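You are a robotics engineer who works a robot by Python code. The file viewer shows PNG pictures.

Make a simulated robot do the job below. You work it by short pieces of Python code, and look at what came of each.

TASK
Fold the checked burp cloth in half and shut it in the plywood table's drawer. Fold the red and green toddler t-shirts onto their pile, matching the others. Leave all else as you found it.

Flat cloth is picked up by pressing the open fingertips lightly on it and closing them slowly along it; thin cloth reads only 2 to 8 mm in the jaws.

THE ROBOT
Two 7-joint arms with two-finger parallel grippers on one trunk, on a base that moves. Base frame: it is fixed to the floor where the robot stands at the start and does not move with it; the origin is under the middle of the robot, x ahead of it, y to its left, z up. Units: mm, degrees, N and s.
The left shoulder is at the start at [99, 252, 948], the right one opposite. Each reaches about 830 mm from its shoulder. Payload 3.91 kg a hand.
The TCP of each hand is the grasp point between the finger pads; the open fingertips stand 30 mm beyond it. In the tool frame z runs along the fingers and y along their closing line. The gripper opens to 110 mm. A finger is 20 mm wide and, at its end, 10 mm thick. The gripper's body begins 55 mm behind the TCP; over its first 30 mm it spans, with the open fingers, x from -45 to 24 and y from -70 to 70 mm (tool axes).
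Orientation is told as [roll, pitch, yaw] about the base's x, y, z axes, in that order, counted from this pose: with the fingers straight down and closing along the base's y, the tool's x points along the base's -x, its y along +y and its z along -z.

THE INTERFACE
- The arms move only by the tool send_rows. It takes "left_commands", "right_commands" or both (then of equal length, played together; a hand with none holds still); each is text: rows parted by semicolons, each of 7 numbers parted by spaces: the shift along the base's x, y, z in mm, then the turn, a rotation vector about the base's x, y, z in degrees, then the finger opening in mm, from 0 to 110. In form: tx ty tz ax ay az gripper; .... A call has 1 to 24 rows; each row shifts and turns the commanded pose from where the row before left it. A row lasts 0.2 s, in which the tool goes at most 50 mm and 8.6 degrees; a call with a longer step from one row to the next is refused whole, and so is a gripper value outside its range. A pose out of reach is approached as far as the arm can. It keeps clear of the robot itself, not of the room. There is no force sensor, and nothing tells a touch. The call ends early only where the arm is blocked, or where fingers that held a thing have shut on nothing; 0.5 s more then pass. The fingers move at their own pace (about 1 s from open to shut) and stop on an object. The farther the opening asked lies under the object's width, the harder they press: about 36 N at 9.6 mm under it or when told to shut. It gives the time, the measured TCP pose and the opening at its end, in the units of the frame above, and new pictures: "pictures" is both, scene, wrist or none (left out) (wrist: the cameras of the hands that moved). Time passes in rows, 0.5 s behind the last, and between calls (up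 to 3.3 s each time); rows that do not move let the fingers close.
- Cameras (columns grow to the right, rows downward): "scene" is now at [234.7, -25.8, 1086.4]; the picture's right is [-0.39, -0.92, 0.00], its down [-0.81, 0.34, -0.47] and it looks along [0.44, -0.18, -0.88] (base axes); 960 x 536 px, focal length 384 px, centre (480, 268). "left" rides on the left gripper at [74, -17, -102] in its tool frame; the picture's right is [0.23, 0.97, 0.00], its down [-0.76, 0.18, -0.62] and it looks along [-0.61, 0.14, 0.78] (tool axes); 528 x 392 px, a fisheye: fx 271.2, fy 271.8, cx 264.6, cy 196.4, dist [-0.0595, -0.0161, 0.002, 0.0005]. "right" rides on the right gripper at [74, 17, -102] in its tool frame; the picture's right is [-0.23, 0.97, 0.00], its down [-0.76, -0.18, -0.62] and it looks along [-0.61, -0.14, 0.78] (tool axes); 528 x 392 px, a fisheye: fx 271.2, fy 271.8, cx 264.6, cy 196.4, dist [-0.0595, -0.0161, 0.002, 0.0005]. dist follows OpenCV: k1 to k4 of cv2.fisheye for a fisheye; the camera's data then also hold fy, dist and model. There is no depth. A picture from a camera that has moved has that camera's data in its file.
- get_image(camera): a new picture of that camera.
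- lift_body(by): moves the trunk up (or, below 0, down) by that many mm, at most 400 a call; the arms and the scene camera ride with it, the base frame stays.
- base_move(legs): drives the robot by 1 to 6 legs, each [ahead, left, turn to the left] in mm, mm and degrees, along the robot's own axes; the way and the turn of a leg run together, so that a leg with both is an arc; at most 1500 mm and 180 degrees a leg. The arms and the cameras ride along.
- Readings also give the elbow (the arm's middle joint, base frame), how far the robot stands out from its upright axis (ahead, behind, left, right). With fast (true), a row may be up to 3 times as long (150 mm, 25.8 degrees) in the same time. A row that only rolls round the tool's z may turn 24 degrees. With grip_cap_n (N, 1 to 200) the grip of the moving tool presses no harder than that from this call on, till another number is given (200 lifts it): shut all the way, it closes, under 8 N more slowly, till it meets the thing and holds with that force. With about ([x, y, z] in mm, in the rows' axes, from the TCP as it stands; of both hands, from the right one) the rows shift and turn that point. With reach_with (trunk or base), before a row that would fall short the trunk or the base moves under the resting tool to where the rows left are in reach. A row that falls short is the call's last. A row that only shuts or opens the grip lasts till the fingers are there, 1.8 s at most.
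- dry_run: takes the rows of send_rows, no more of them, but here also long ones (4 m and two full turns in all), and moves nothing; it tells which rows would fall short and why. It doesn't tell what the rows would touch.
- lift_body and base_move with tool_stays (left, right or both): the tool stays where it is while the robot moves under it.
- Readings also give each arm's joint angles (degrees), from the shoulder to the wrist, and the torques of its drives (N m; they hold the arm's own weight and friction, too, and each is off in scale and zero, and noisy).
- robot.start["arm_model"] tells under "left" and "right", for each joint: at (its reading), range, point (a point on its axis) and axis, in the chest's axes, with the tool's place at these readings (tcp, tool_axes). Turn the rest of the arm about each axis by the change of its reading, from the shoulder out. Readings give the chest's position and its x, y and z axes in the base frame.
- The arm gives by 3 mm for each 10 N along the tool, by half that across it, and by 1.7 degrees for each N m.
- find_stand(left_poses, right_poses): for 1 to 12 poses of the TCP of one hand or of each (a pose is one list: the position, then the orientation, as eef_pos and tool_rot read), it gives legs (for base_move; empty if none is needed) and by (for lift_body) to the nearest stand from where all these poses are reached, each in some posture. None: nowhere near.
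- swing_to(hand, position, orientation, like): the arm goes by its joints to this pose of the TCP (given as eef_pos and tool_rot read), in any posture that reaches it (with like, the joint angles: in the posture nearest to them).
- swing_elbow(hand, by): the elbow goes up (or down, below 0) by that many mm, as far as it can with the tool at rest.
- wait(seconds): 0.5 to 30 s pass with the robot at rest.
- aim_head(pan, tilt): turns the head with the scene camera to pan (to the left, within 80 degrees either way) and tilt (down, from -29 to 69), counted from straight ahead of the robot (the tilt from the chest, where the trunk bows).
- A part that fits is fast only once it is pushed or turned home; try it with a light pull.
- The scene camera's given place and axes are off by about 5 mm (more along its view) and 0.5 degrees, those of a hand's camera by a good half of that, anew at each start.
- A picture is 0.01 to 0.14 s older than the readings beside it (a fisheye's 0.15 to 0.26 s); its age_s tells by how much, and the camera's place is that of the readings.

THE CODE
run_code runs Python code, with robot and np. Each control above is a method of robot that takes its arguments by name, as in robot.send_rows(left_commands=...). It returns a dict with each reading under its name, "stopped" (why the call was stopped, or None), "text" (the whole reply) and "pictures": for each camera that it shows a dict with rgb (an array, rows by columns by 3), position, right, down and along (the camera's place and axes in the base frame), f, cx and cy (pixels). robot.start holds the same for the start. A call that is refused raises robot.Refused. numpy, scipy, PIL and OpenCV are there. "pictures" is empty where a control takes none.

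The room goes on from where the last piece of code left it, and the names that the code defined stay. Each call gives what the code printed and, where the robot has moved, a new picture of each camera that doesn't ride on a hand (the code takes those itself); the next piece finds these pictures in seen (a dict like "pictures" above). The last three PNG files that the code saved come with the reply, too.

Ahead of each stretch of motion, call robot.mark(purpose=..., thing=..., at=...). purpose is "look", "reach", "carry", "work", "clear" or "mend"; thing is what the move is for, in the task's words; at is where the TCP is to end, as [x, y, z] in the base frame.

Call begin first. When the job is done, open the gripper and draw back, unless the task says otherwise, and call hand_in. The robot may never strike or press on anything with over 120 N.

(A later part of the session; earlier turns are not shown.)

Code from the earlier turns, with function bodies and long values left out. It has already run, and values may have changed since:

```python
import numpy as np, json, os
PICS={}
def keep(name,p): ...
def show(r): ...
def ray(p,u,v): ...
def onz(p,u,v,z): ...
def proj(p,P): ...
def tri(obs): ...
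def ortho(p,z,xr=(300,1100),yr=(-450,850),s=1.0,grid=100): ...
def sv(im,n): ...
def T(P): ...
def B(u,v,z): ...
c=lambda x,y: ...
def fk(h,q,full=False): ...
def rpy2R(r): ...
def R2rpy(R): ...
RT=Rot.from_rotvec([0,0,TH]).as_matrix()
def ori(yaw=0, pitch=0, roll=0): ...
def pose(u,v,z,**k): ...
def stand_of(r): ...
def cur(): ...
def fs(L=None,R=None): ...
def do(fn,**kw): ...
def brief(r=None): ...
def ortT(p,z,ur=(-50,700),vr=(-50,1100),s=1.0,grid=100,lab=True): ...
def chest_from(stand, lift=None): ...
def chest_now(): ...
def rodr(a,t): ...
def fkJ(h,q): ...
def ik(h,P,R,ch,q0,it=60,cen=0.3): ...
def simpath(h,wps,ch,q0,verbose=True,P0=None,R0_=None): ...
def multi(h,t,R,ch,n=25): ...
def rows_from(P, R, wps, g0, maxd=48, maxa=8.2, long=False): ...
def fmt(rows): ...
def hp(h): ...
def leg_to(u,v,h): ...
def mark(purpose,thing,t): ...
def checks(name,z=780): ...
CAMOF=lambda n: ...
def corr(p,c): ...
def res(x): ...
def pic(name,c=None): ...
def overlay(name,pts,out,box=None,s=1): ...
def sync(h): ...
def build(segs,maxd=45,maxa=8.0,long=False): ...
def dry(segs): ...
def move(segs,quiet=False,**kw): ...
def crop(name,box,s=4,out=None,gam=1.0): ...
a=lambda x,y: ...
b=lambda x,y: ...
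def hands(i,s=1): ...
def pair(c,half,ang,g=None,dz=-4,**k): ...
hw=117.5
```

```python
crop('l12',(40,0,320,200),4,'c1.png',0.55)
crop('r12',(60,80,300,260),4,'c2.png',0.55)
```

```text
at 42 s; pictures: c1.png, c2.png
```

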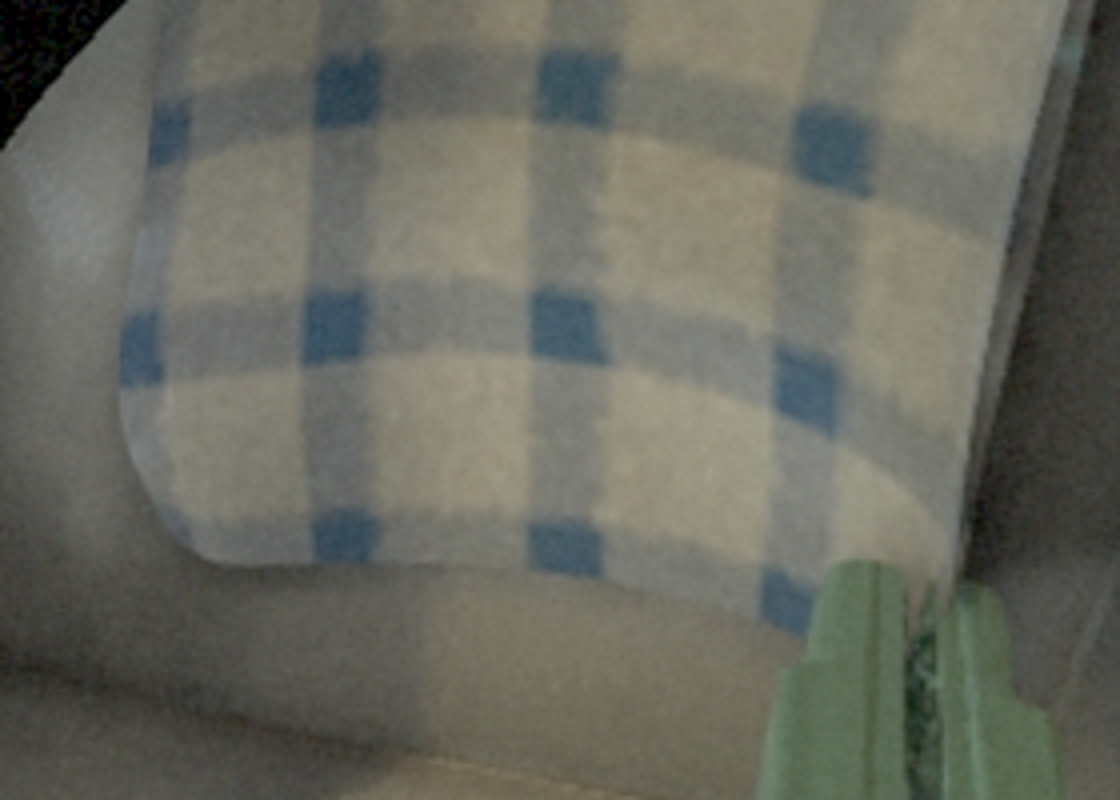

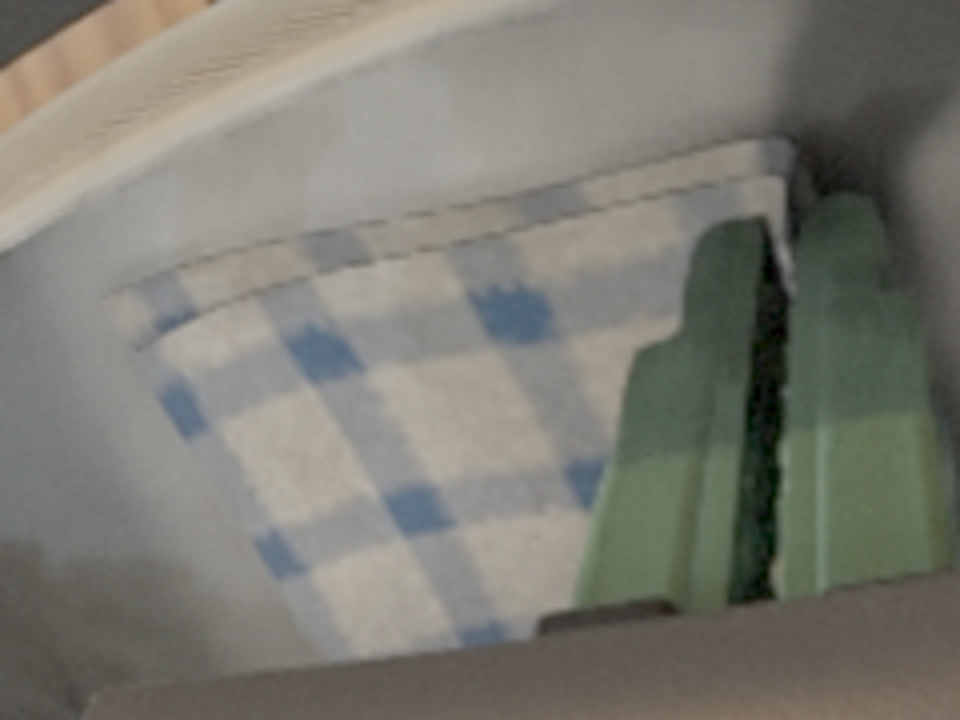

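```python
g=lambda im,ga=0.55:(255*(im/255.)**ga).astype(np.uint8)
sv(g(np.hstack([ortT('l12',633,(-240,40),(230,430),3,50),ortT('r12',633,(-240,40),(50,250),3,50)])),'o1.png')
crop('l11',(200,0,340,170),5,'c1.png',0.55)
```

```text
at 42 s; pictures: o1.png, c1.png
```

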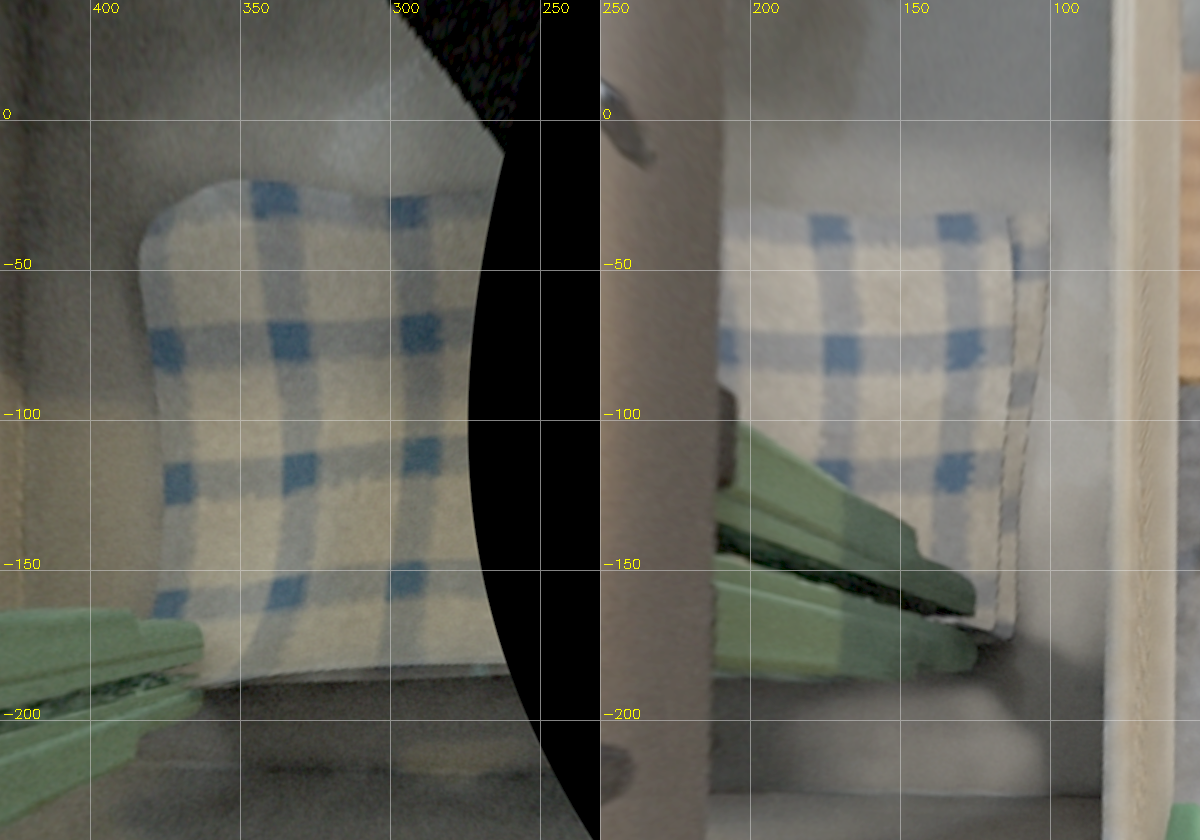

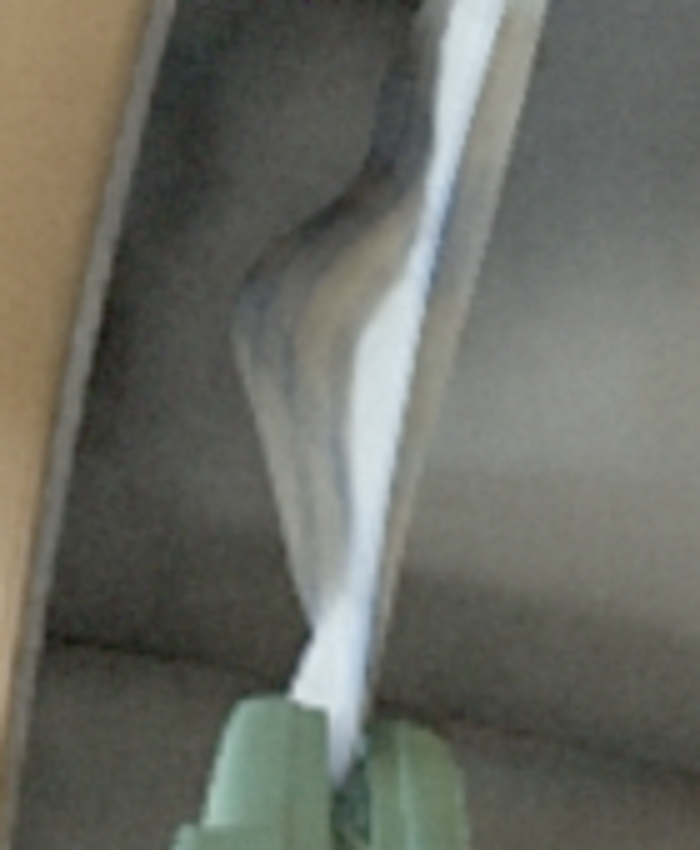

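```python
mark('mend',"the checked burp cloth",(-15,124,850))
move([pair((-160,241,712),hw,90),pair((-50,241,820),hw,90,d=40),pair((-15,241,852),hw,90,n=2)])
pic('s13');pic('l13');pic('r13');sv(g(np.hstack([PICS['l13']['rgb'],PICS['r13']['rgb']])),'hands.png')
crop('s13',(420,200,620,420),4,'c1.png',0.6)
```

```text
left T [-16.3 359.8 848.6] dev [-1.3  1.3  0.6] ang 0.3 g 2.3 q [ 102.   28.  -97.  127. -108.   86.   75.] tau [13.28, 0.13, 7.22, 1.75, 0.59, 0.29, -0.03]
right T [-13.8 124.2 851.1] dev [ 1.2  0.7 -0.9] ang 0.4 g 2.7 q [102.  10. -85.  73.  76. -88. -93.] tau [19.8, 0.47, 8.02, 1.47, -0.63, 0.02, 0.03]
t 44.4 rows 7
at 45 s; pictures: scene, hands.png, c1.png
```

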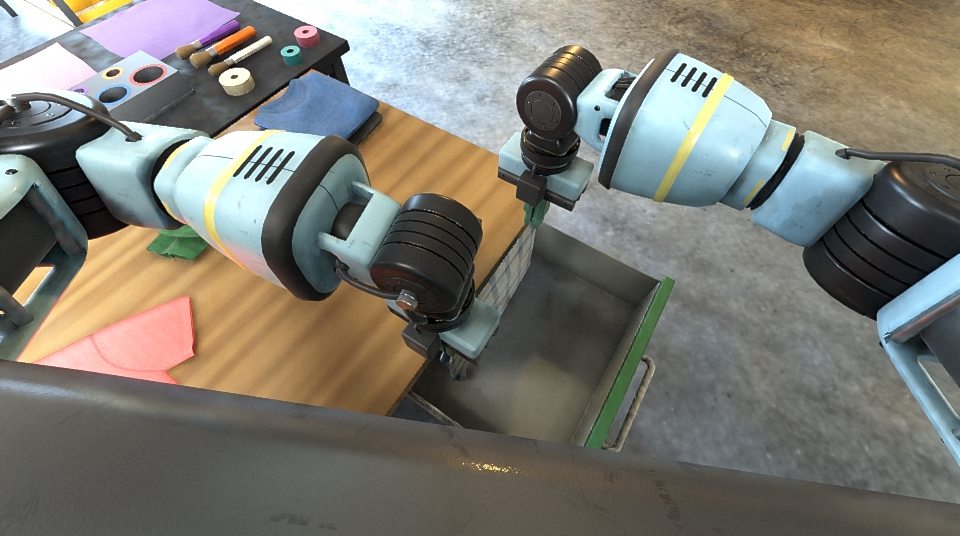

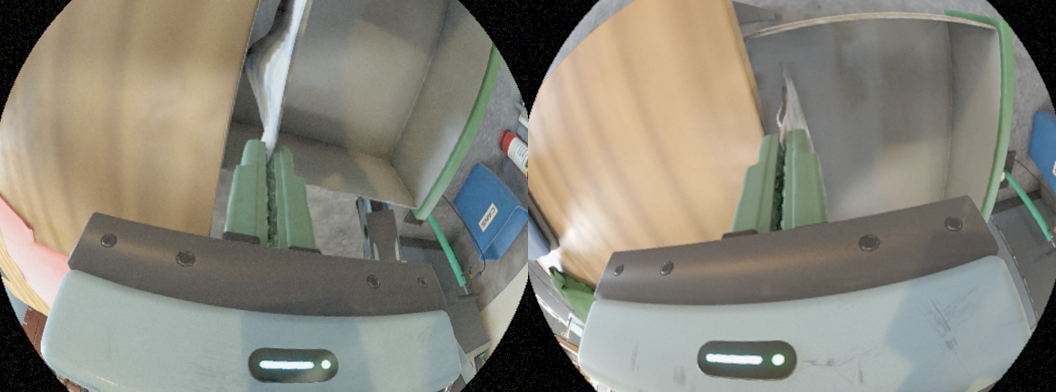

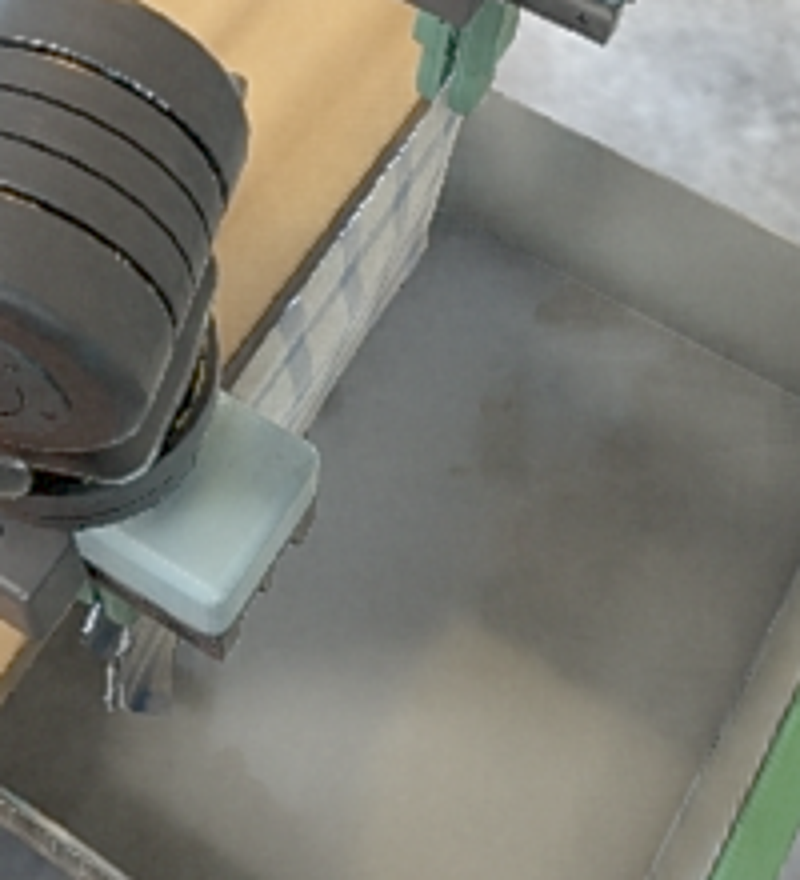

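```python
mark('carry',"the checked burp cloth",(-178,108,699))
hw=118.5
move([pair((-14,256,846),hw,90),pair((-50,253,818),hw,90,d=48),pair((-82,247,797),hw,90),pair((-162,234,718),hw,90,d=30),pair((-180,226,699),hw,90,n=2)])
pic('s14');pic('l14');pic('r14');sv(g(np.hstack([PICS['l14']['rgb'],PICS['r14']['rgb']])),'hands.png')
sv(g(np.hstack([ortT('l14',640,(-240,40),(230,430),3,50),ortT('r14',640,(-240,40),(50,250),3,50)])),'o1.png')
```

```text
left T [-180.8  345.3  695.4] dev [-0.8  0.8  0.4] ang 0.4 g 2.3 q [  84.   -2. -108.   96. -125.   79.   82.] tau [9.85, -4.14, 6.77, 4.67, 0.84, 0.14, -0.03]
right T [-179.6  108.1  698.7] dev [ 0.4  0.6 -0.3] ang 0.4 g 2.7 q [ 87.  32. -92.  86.  66. -72. -97.] tau [17.04, 3.03, 7.57, 1.42, -0.81, 0.28, -0.02]
t 46.9 rows 9
at 47 s; pictures: scene, hands.png, o1.png
```

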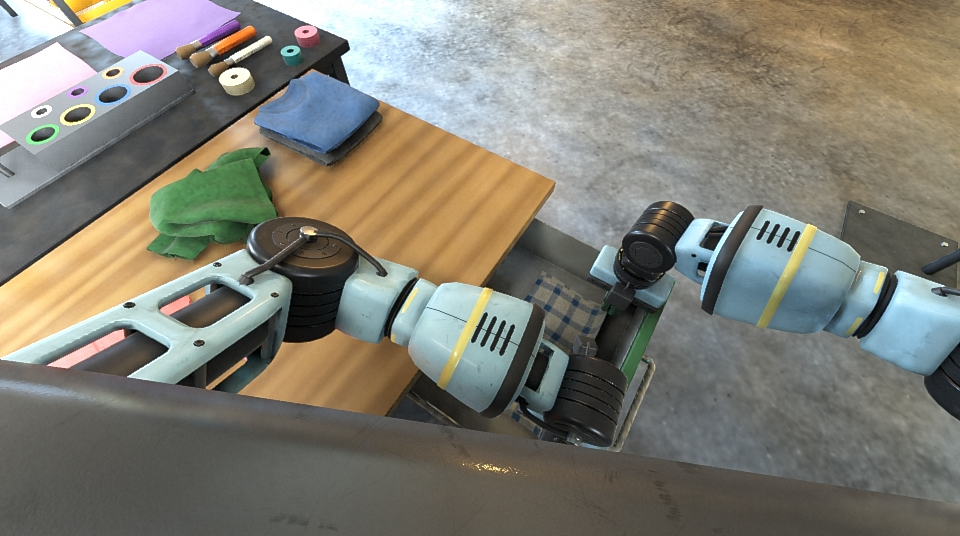

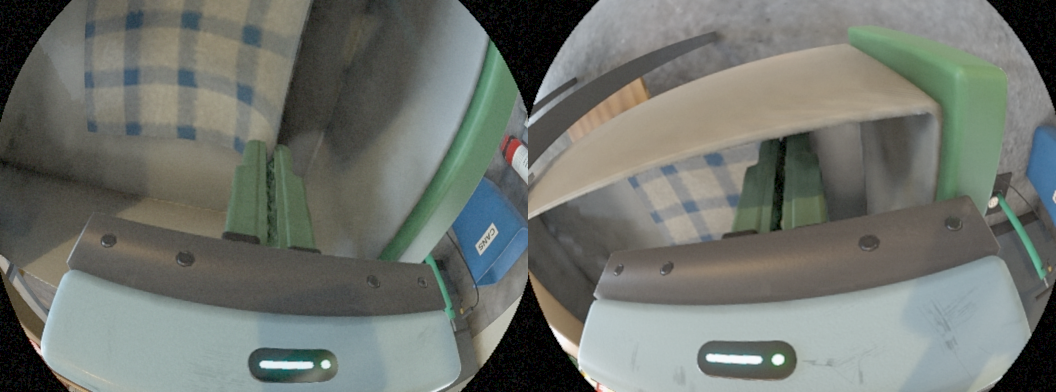

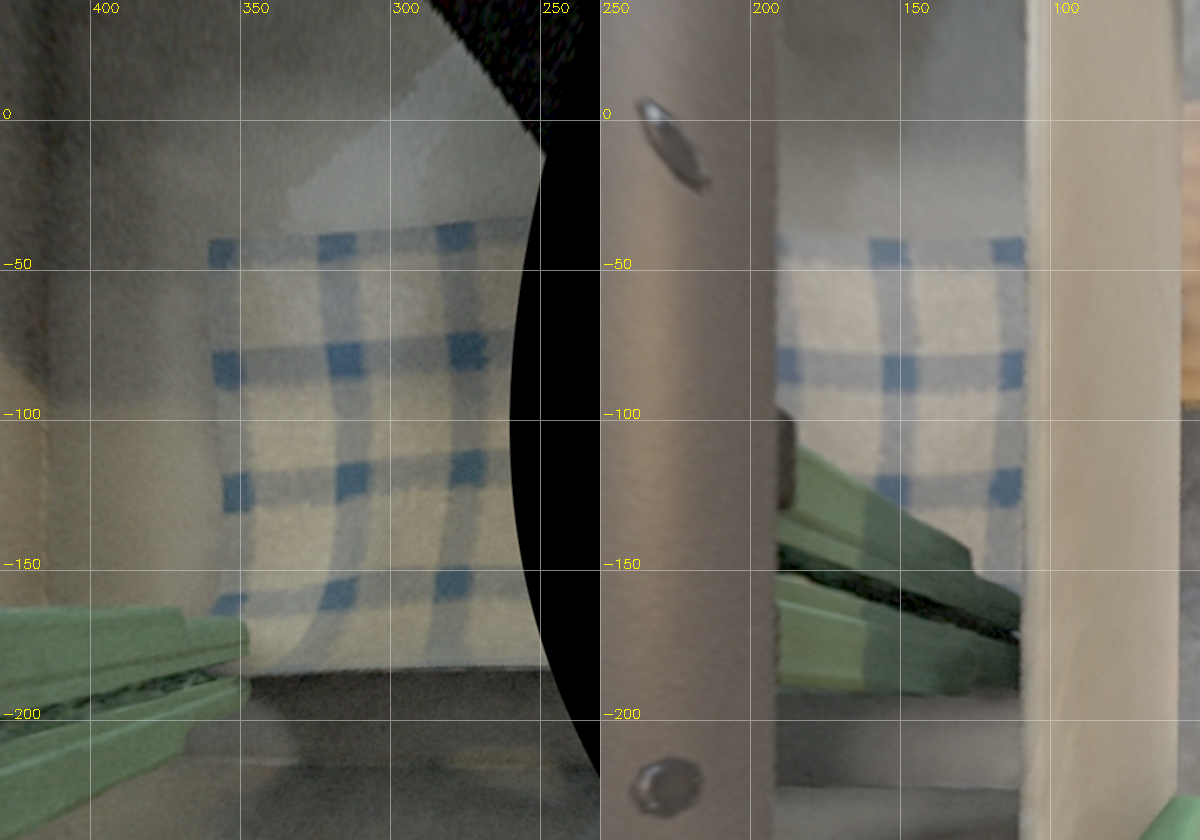

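```python
mark('clear',"the checked burp cloth",(-190,130,830))
move([pair((-180,226,701),hw,90,g=22,n=3,gnow=1),pair((-180,226,735),hw,90,g=24,n=2),
      dict(L=((-150,350,830),ori(yaw=90),26),R=((-195,120,830),ori(yaw=90),26))])
pic('s15');pic('l15');pic('r15');sv(g(np.hstack([PICS['l15']['rgb'],PICS['r15']['rgb']])),'hands.png')
sv(g(np.hstack([ortT('l15',640,(-240,40),(50,430),1.8,50),ortT('r15',640,(-240,40),(50,430),1.8,50)])),'o1.png')
```

```text
left T [-151.   350.8  830.9] dev [-1.   0.8  0.9] ang 0.3 g 25.3 q [  96.    4.  -97.  115. -112.   91.   87.] tau [12.87, -2.94, 8.37, 2.04, 0.29, 0.13, -0.05]
right T [-195.3  120.   828.9] dev [-0.3 -0.  -1.1] ang 0.5 g 24.7 q [ 98.  41. -88. 104.  74. -83. -91.] tau [16.46, 0.98, 8.58, 1.97, 0.1, -0.16, -0.02]
t 49.2 rows 8
at 49 s; pictures: scene, hands.png, o1.png
```

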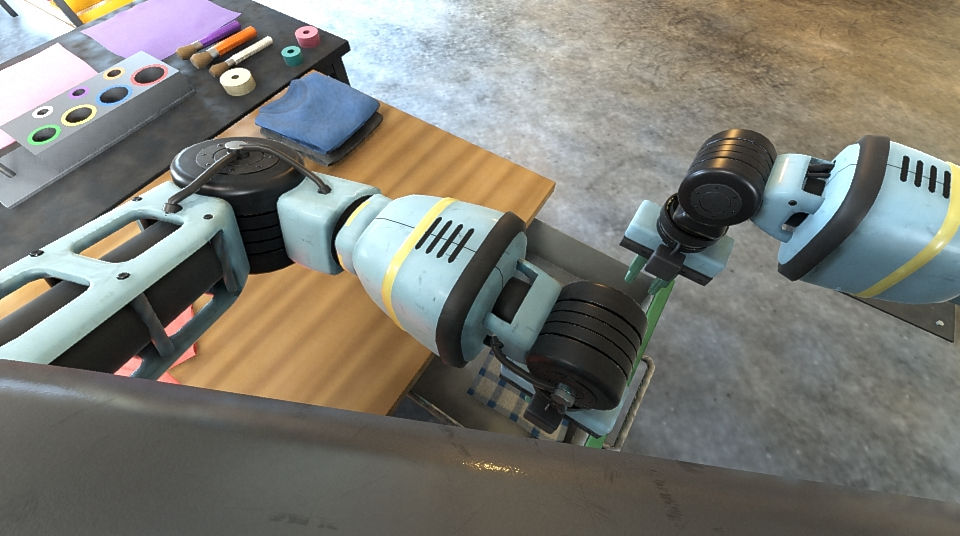

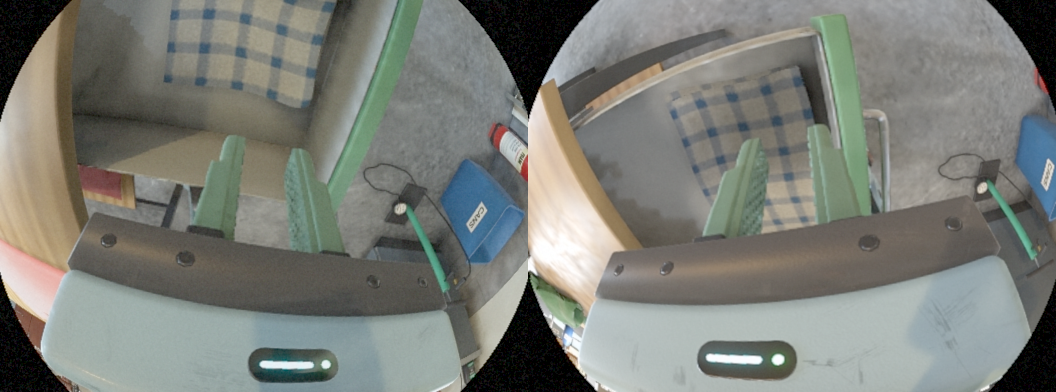

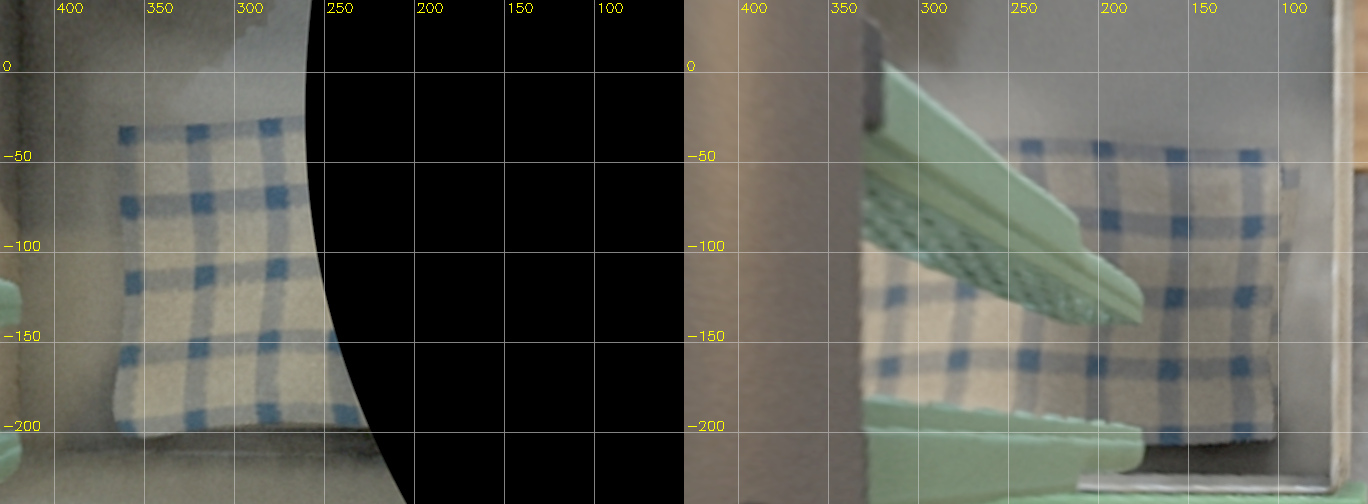

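```python
print('pump',T(onz(PICS['l15'],412,200,10)).round(),T(onz(PICS['r15'],457,172,10)).round(),'hose',T(onz(PICS['l15'],366,175,5)).round(),'bin',T(onz(PICS['l15'],440,195,0)).round(),T(onz(PICS['l15'],470,260,0)).round())
print('front',T(onz(PICS['s14'],675,281,737)).round(),T(onz(PICS['s7'],671,279,737)).round())
Rp=ori(yaw=0,pitch=45)
a1=[dict(R=((-270,190,815),ori(yaw=45,pitch=25),8),L=((-20,400,900),ori(yaw=45),40),gnow=1),dict(R=((-312,236,765),ori(yaw=10,pitch=42),0),L=((90,450,960),ori(yaw=10),40),gnow=1),dict(R=((-300,242,732),Rp,0),L=((120,470,975),ori(yaw=0),40))]
a2=[dict(R=((-40,242,732),Rp,0),d=35),dict(R=((-10,242,732),Rp,0),d=12)]
dry(a1+a2)
```

```text
pump [-1027.   845.    10.] [-1017.   825.    10.] hose [-704.  777.    5.] bin [-1211.   776.     0.] [-2108.  1266.     0.]
front [-250.   46.  737.] [-243.   45.  737.]
DRY left hand would fall short: row 2, 3, 4, 5 (row 2: joint 4 at its end (1 is at the shoulder); short by 64.0 mm and 16.0 degrees; the last pose is in reach with the trunk moved by 100.0 mm; with reach_with the robot looks for a place from which the rows are in reach)
at 49 s; pictures: scene
```

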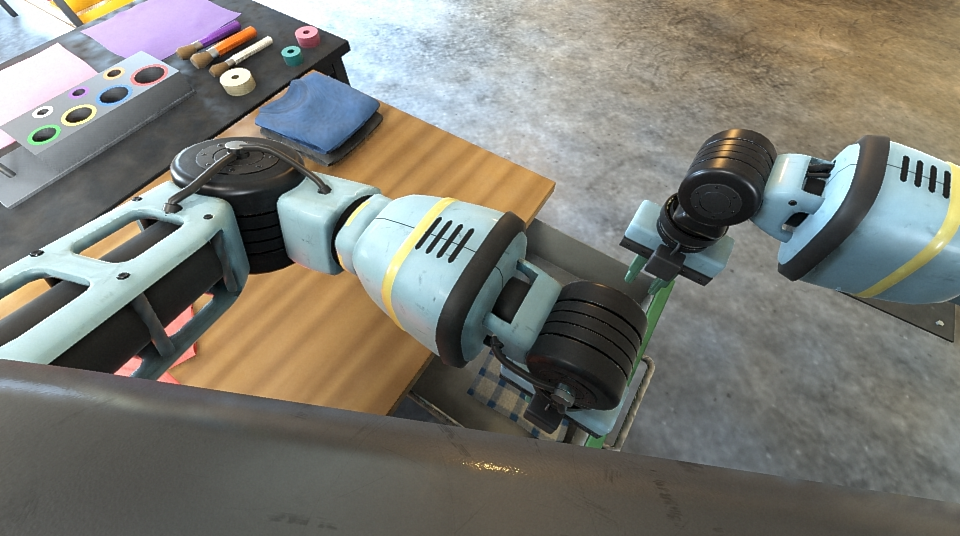

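```python
a1=[dict(R=((-270,190,815),ori(yaw=45,pitch=25),8),L=((-20,340,890),ori(yaw=45),40),gnow=1),dict(R=((-312,236,765),ori(yaw=10,pitch=42),0),L=((130,320,930),ori(yaw=5),40),gnow=1),dict(R=((-300,242,732),Rp,0),L=((175,315,940),ori(yaw=-8),40))]
dry(a1+a2)
mark('reach',"the drawer",(-280,242,732))
move(a1)
pic('s16'); sv(g(ortT('s16',640,(-260,40),(40,440),3,50)),'o1.png')
```

```text
DRY every row is in reach
left T [173.1 316.1 941. ] dev [-1.9  1.1  1. ] ang 0.4 g 40.3 q [116.  52. -91. 116. -91.  88. -58.] tau [14.51, 0.75, 9.12, -0.38, 0.13, 0.18, -0.04]
right T [-299.4  242.7  731.3] dev [ 0.6  0.7 -0.7] ang 0.1 g 0.0 q [ 55.  74. -81. 123.  58. -15. -16.] tau [5.92, 9.59, 5.35, 5.02, 0.14, 0.58, 0.06]
t 52.5 rows 14
at 52 s; pictures: scene, o1.png
```

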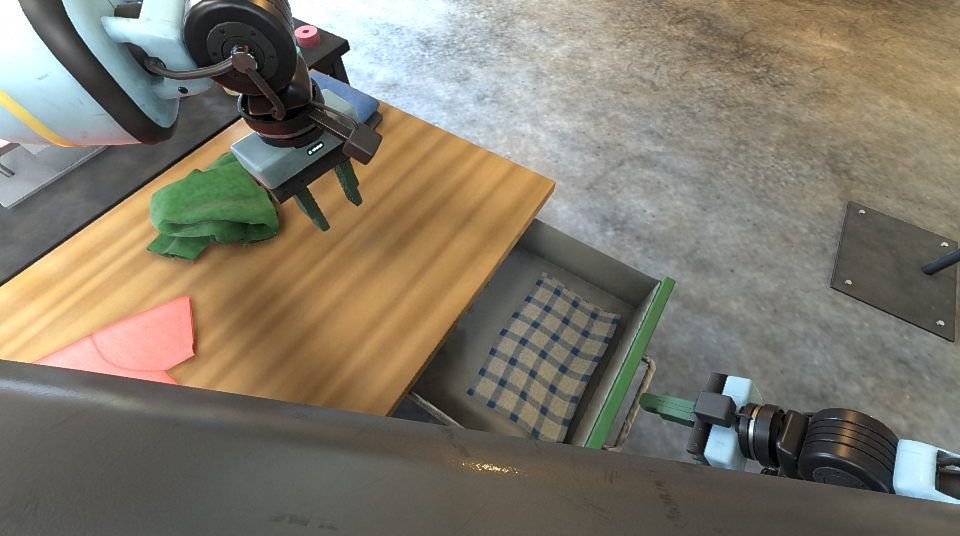

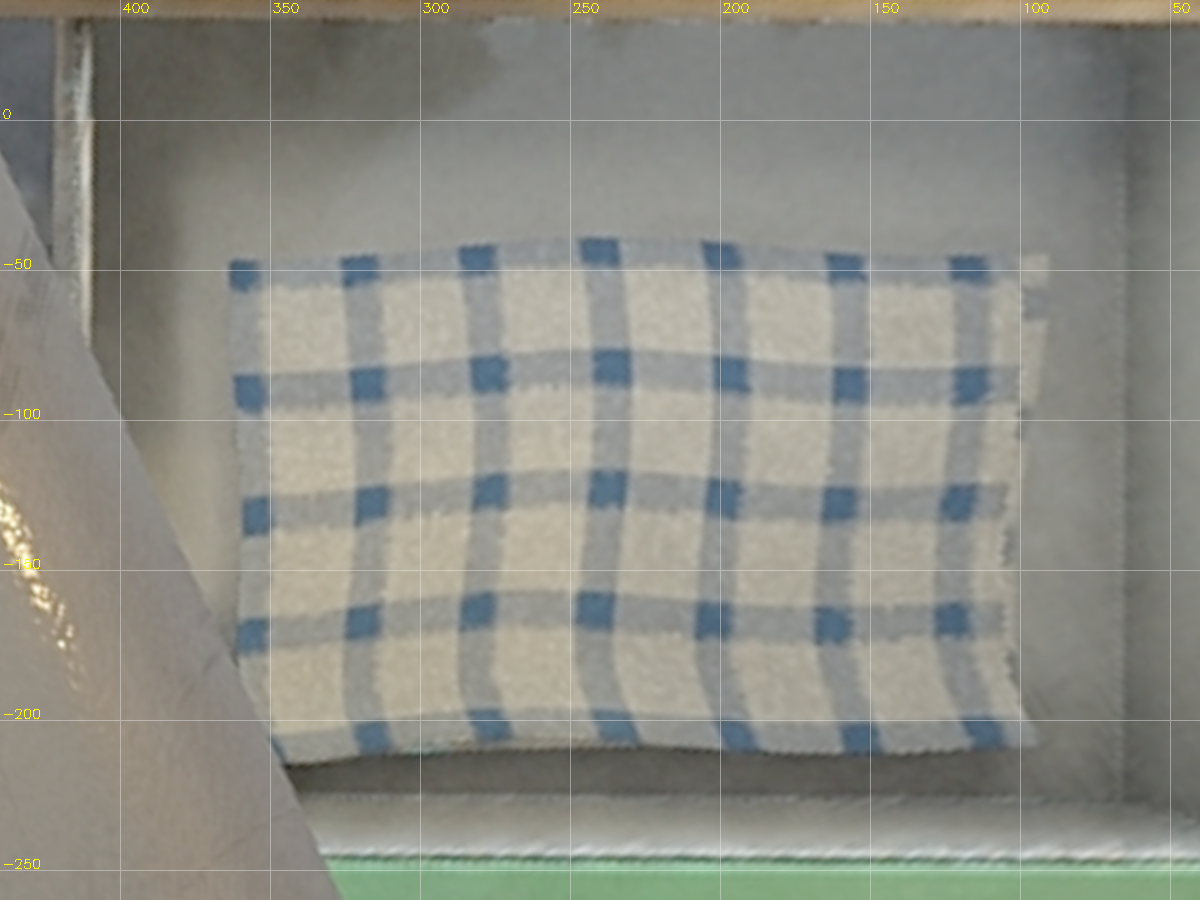

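```python
mark('work',"the drawer",(-14,242,732))
move([dict(R=((-275,242,732),Rp,0),n=2),dict(R=((-45,242,732),Rp,0),d=35),dict(R=((-11,242,732),Rp,0),d=12)])
pic('s17'); pic('r17'); sv(PICS['r17']['rgb'],'r.png')
```

```text
right T [-15.9 240.5 731.6] dev [-4.9 -1.5 -0.4] ang 0.8 g 0.0 q [ 63.  26. -74. 100.  39. -44.   5.] tau [13.76, -7.55, 7.27, 8.26, 0.17, 2.66, -0.04]
t 55.4 rows 12
at 55 s; pictures: scene, r.png
```

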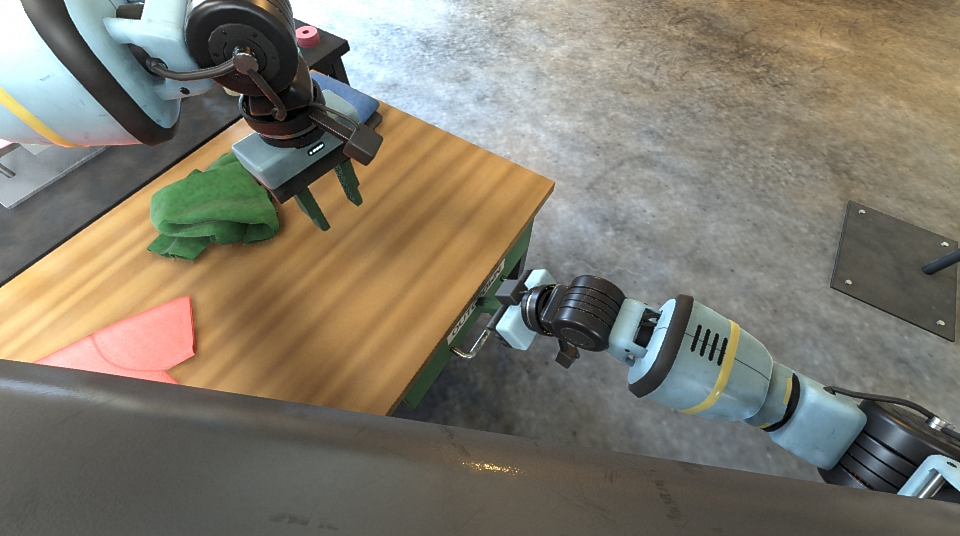

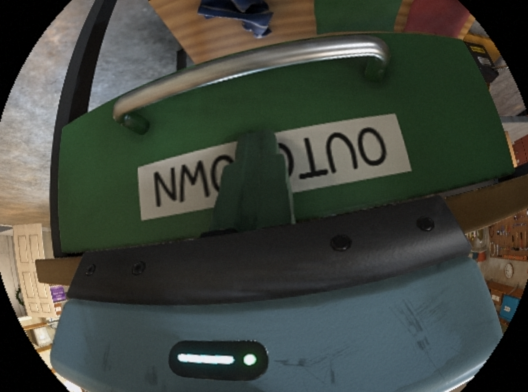

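```python
sv(g(np.hstack([ortT('s3',670,(-70,50),(260,460),3,25),ortT('s17',670,(-70,50),(260,460),3,25)]),0.7),'o1.png')
```

```text
at 55 s; pictures: o1.png
```

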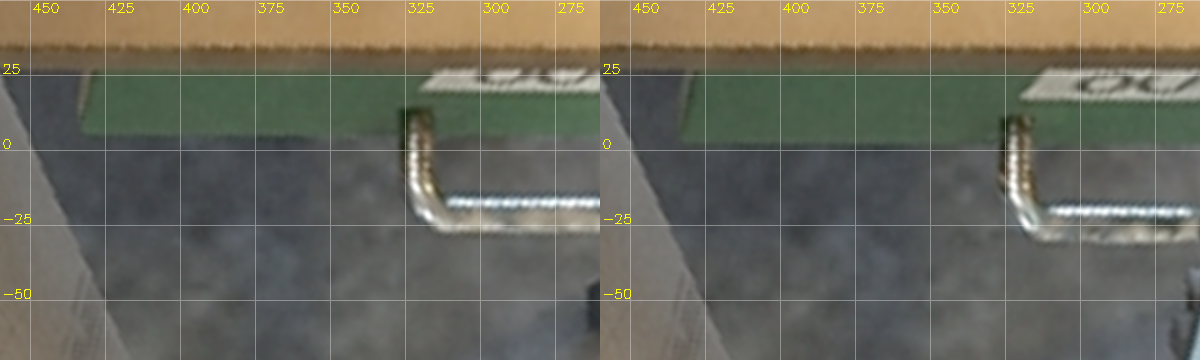

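```python
move([dict(R=((-5.5,242,732),Rp,0))])
pic('s17')
sv(g(np.hstack([ortT('s3',670,(-70,50),(260,460),3,25),ortT('s17',670,(-70,50),(260,460),3,25)]),0.7),'o1.png')
```

```text
right T [-13.5 240.3 731.3] dev [-8.  -1.7 -0.7] ang 0.7 g 0.0 q [ 63.  25. -74. 100.  39. -44.   5.] tau [14.9, -9.21, 7.09, 7.21, 0.04, 2.83, -0.03]
t 55.9 rows 1
at 56 s; pictures: scene, o1.png
```

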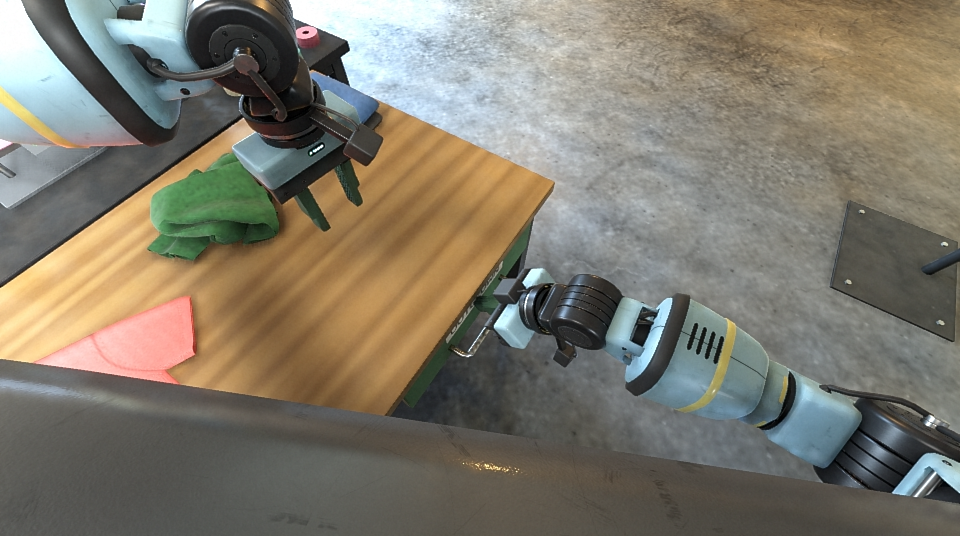

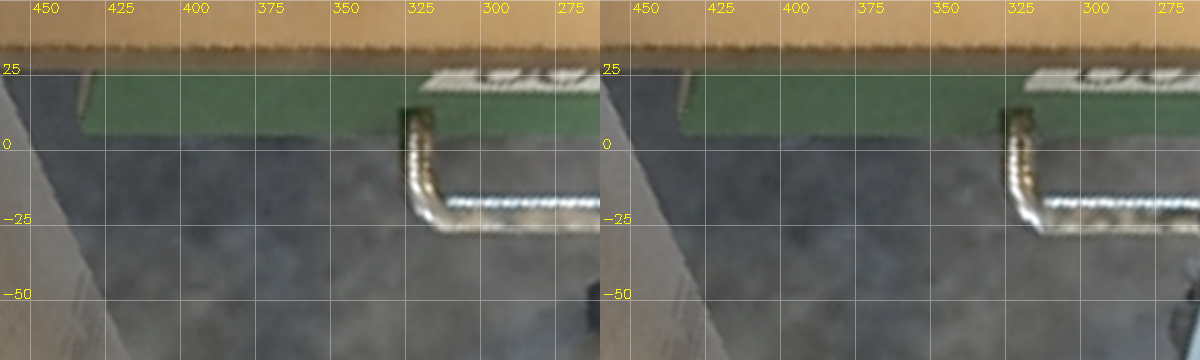

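```python
def tip(t,R,g=None):
    # TCP (table coords) for a fingertip position t
    return (tuple(np.array(t,float)-30*(RT.T@R[:,2])),R,g)
qL=cur()['left_joint angles']; qR=[99,20,-88,100,73,-87,30]
for stand,lift in [((-220,737,0),200),((-180,737,0),200),((-220,737,0),120),((-180,737,0),120)]:
    ch=chest_from(stand,lift); print('==',stand,lift)
    seq=[((352,966,781),ori()),((352,697,795),ori(roll=35)),((200,650,900),ori()),((70,590,781),ori()),((70,704,795),ori(roll=-35)),((70,805,781),ori()),((440,805,810),ori(pitch=-15))]
    q0,e,_=ik('left',B(300,900,900),ori(),ch,qL)
    simpath('left',[(tuple(np.round(tip(t,R)[0])),R) for t,R in seq],ch,q0)
```

```text
== (-220, 737, 0) 200
left (np.float64(352.0), np.float64(966.0), np.float64(811.0)) err 0.0 q [ 106.   35.  -98.   80.  -96.   74. -134.] margin 38 elb [ 126. 1158. 1086.]
left (np.float64(352.0), np.float64(680.0), np.float64(820.0)) err 168.6 q [ 100.  -21. -111.    7. -105.   99. -135.] margin 2 elb [ 129.  844. 1049.]
left (np.float64(200.0), np.float64(650.0), np.float64(930.0)) err 476.6 q [  64.  -21.  -84.    4.  -80.   75. -170.] margin 2 elb [ 30. 842. 909.]
left (np.float64(70.0), np.float64(590.0), np.float64(811.0)) err 342.1 q [  94.  -21.  -98.    4.  -95.   96. -170.] margin 2 elb [ 120.  842. 1028.]
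left (np.float64(70.0), np.float64(721.0), np.float64(820.0)) err 318.5 q [  79.  -21.  -83.    4.  -80.   81. -170.] margin 2 elb [ 85. 842. 966.]
left (np.float64(70.0), np.float64(805.0), np.float64(811.0)) err 305.9 q [ 106.  -21.  -94.    4.  -91.  105. -170.] margin 2 elb [ 137.  842. 1086.]
left (np.float64(448.0), np.float64(805.0), np.float64(839.0)) err 250.4 q [ 106.  -15.  -90.    4.  -89.   92. -165.] margin 2 elb [ 150.  872. 1085.]
== (-180, 737, 0) 200
left (np.float64(352.0), np.float64(966.0), np.float64(811.0)) err 0.0 q [ 106.   40.  -99.   91.  -99.   74. -127.] margin 41 elb [ 150. 1182. 1088.]
left (np.float64(352.0), np.float64(680.0), np.float64(820.0)) err 74.9 q [ 102.  -21. -109.   28. -104.  103. -122.] margin 2 elb [ 172.  843. 1061.]
left (np.float64(200.0), np.float64(650.0), np.float64(930.0)) err 0.0 q [116.  -0. -94.  98. -90.  86. -82.] margin 23 elb [ 216.  957. 1142.]
left (np.float64(70.0), np.float64(590.0), np.float64(811.0)) err 0.0 q [ 104.  -16. -107.   99. -104.   79.  -62.] margin 7 elb [ 185.  868. 1068.]
left (np.float64(70.0), np.float64(721.0), np.float64(820.0)) err 0.0 q [  94.   28. -108.  136. -140.   53.  -62.] margin 8 elb [ 163. 1121. 1018.]
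left (np.float64(70.0), np.float64(805.0), np.float64(811.0)) err 0.0 q [ 102.   21. -110.  136. -118.   83.  -62.] margin 8 elb [ 191. 1084. 1055.]
left (np.float64(448.0), np.float64(805.0), np.float64(839.0)) err 9.0 q [ 106.  -13.  -96.    7.  -82.   93. -160.] margin 5 elb [ 194.  884. 1081.]
== (-220, 737, 0) 120
left (np.float64(352.0), np.float64(966.0), np.float64(811.0)) err 0.0 q [ 118.   40.  -97.   89.  -92.   82. -130.] margin 33 elb [ 133. 1178. 1048.]
left (np.float64(352.0), np.float64(680.0), np.float64(820.0)) err 81.8 q [ 116.  -21. -109.   26.  -98.  107. -127.] margin 2 elb [ 156.  843. 1028.]
left (np.float64(200.0), np.float64(650.0), np.float64(930.0)) err 0.0 q [131.  -0. -90.  93. -80.  89. -87.] margin 23 elb [ 186.  958. 1120.]
left (np.float64(70.0), np.float64(590.0), np.float64(811.0)) err 0.0 q [ 121.  -15. -101.  100.  -92.   79.  -65.] margin 8 elb [ 172.  875. 1059.]
left (np.float64(70.0), np.float64(721.0), np.float64(820.0)) err 0.0 q [ 110.   29. -101.  139. -124.   55.  -63.] margin 5 elb [ 156. 1125. 1001.]
left (np.float64(70.0), np.float64(805.0), np.float64(811.0)) err 0.0 q [ 120.   23. -104.  138. -101.   81.  -64.] margin 6 elb [ 176. 1090. 1054.]
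left (np.float64(448.0), np.float64(805.0), np.float64(839.0)) err 22.5 q [ 118.  -14.  -97.    4.  -79.  100. -162.] margin 2 elb [ 172.  877. 1043.]
== (-180, 737, 0) 120
left (np.float64(352.0), np.float64(966.0), np.float64(811.0)) err 0.0 q [ 118.   44.  -97.  100.  -94.   82. -124.] margin 33 elb [ 156. 1200. 1048.]
left (np.float64(352.0), np.float64(680.0), np.float64(820.0)) err 35.2 q [ 118.  -21. -109.   40.  -93.  108. -118.] margin 2 elb [ 198.  843. 1041.]
left (np.float64(200.0), np.float64(650.0), np.float64(930.0)) err 0.0 q [132.  -0. -91. 100. -79.  87. -80.] margin 23 elb [ 224.  958. 1129.]
left (np.float64(70.0), np.float64(590.0), np.float64(811.0)) err 0.0 q [ 122.  -18. -101.  105.  -92.   79.  -58.] margin 5 elb [ 206.  860. 1062.]
left (np.float64(70.0), np.float64(721.0), np.float64(820.0)) err 25.6 q [ 111.   26. -104.  142. -131.   58.  -53.] margin 2 elb [ 204. 1108. 1001.]
left (np.float64(70.0), np.float64(805.0), np.float64(811.0)) err 26.4 q [ 121.   19. -105.  142. -103.   81.  -54.] margin 2 elb [ 222. 1068. 1054.]
left (np.float64(448.0), np.float64(805.0), np.float64(839.0)) err 0.0 q [ 119.   -0.  -97.   35.  -77.   97. -145.] margin 18 elb [ 230.  958. 1050.]
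at 56 s; pictures: none, as the robot has not moved
```

```python
PH=np.radians(np.arange(0,360,6))
def quick(h,t,R,ch):
    cp,C=ch; sg=1 if h=='left' else -1
    W=C.T@(B(*t)-190*R[:,2]-cp); zt=C.T@R[:,2]; S=np.array([20,252*sg,0.]); d=W-S; D=np.linalg.norm(d); a_,b_=334,309
    m=min((632-D)/2.0,(D-235)/2.0)
    if D>640 or D<200: return m
    n=d/D; x_=(D*D+a_*a_-b_*b_)/(2*D); rr=np.sqrt(max(a_*a_-x_*x_,0)); e1=np.cross(n,[0,0,1.]); e1/=np.linalg.norm(e1); e2=np.cross(n,e1)
    E=S+x_*n+rr*(np.cos(PH)[:,None]*e1+np.sin(PH)[:,None]*e2); ua=(E-S)/a_; fa=(W-E)/b_
    q2=np.degrees(np.arcsin(np.clip(ua[:,1]*sg,-1,1))); q1=np.degrees(np.arctan2(ua[:,0],-ua[:,2])); q6=np.degrees(np.arccos(np.clip(fa@zt,-1,1)))
    Ez=(E@C.T+cp)[:,2]
    mm=np.minimum.reduce([q2+20,75-q2,140-q1,q1,112-q6,(Ez-900)/3])
    Wb=cp+C@W; fw=C[:,0].copy(); fw[2]=0; fw/=np.linalg.norm(fw); ahead=(Wb-cp)@fw; side=abs(W[1])
    tor=(ahead-190)/3 if side<300 else 99
    return min(m,mm.max(),tor)
def score(tasks,stand,lift):
    ch=chest_from(stand,lift); return min(quick(h,t,R,ch) for h,t,R in tasks)
def search(tasks,us,vs,hs,lifts,top=5):
    out=[(round(score(tasks,(u,v,h),l),1),u,v,h,l) for u in us for v in vs for h in hs for l in lifts]
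    out.sort(reverse=True); return out[:top]
def tk(h,t,**k): R=ori(**k); return (h,tip(t,R)[0],R)
for roll in [0,25]:
  for far,near in [('left','right'),('right','left')]:
    lf=[tk(far,(352,966,781)),tk(far,(352,697,795),roll=roll),tk(near,(70,884,781)),tk(near,(70,770,795),roll=roll)]
    print(roll,far,search(lf,range(-300,-139,40),range(600,1001,50),range(-45,46,15),[120,200]))
mir=lambda L:[('left' if h=='right' else 'right',(t[0],1474-t[1],t[2]),RT@np.diag([1,-1,1])@RT.T@R@np.diag([1,-1,1])) for h,t,R in L]
for roll,pitch in [(0,0),(20,15),(25,25)]:
    lf=[tk('left',(352,966,781)),tk('left',(352,697,795),roll=roll,pitch=pitch),tk('right',(70,884,781)),tk('right',(70,770,795),roll=25)]
    print('both',roll,pitch,search(lf+mir(lf),range(-300,-139,20),[737],[0],[60,120,160,200]))
```

```text
0 left [(np.float64(13.4), -220, 950, -30, 200), (np.float64(10.9), -220, 950, -30, 120), (np.float64(9.6), -220, 850, -15, 200), (np.float64(9.4), -260, 950, -30, 120), (np.float64(8.6), -220, 900, -15, 120)]
0 right [(np.float64(15.3), -180, 600, 45, 120), (np.float64(13.7), -180, 600, 45, 200), (np.float64(13.4), -220, 600, 45, 120), (np.float64(11.3), -220, 700, 30, 120), (np.float64(11.2), -140, 600, 45, 200)]
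25 left [(np.float64(4.2), -220, 1000, -45, 120), (np.float64(2.6), -180, 1000, -45, 120), (np.float64(2.4), -220, 900, -30, 120), (np.float64(0.5), -220, 950, -45, 200), (np.float64(0.4), -180, 1000, -45, 200)]
25 right [(np.float64(2.8), -220, 650, 30, 120), (np.float64(1.5), -220, 600, 45, 200), (np.float64(-0.2), -220, 750, 15, 120), (np.float64(-1.2), -220, 600, 45, 120), (np.float64(-1.3), -180, 600, 45, 200)]
both 0 0 [(np.float64(4.0), -240, 737, 0, 200), (np.float64(3.9), -260, 737, 0, 160), (np.float64(3.6), -220, 737, 0, 200), (np.float64(3.3), -240, 737, 0, 160), (np.float64(3.3), -260, 737, 0, 120)]
both 20 15 [(np.float64(3.0), -200, 737, 0, 200), (np.float64(2.9), -220, 737, 0, 200), (np.float64(2.7), -240, 737, 0, 160), (np.float64(2.6), -220, 737, 0, 160), (np.float64(2.6), -240, 737, 0, 120)]
both 25 25 [(np.float64(3.4), -220, 737, 0, 200), (np.float64(3.3), -240, 737, 0, 160), (np.float64(3.3), -260, 737, 0, 120), (np.float64(3.2), -280, 737, 0, 60), (np.float64(3.0), -200, 737, 0, 200)]
at 56 s; pictures: none, as the robot has not moved
```

```python
crop('l13',(290,150,528,330),5,'c1.png',0.6)
crop('l15',(300,130,528,330),5,'c2.png',0.6)
for n in ['l13','l15']:
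    print(n,[(nm,proj(PICS[n],B(*t)).round()) for nm,t in dict(center0=(-223,631,0),center200=(-223,631,200),front=(-223+290*.416,631-290*.909,100),fr=(-223+290*.416-250*.909,631-290*.909-250*.416,100),fl=(-223+290*.416+250*.909,631-290*.909+250*.416,100)).items()])
```

```text
l13 [('center0', array([302., 121.])), ('center200', array([310., 145.])), ('front', array([292.,  52.])), ('fr', array([367.,  45.])), ('fl', array([214.,  67.]))]
l15 [('center0', array([267., 116.])), ('center200', array([268., 140.])), ('front', array([248.,  45.])), ('fr', array([329.,  34.])), ('fl', array([172.,  66.]))]
at 56 s; pictures: c1.png, c2.png
```

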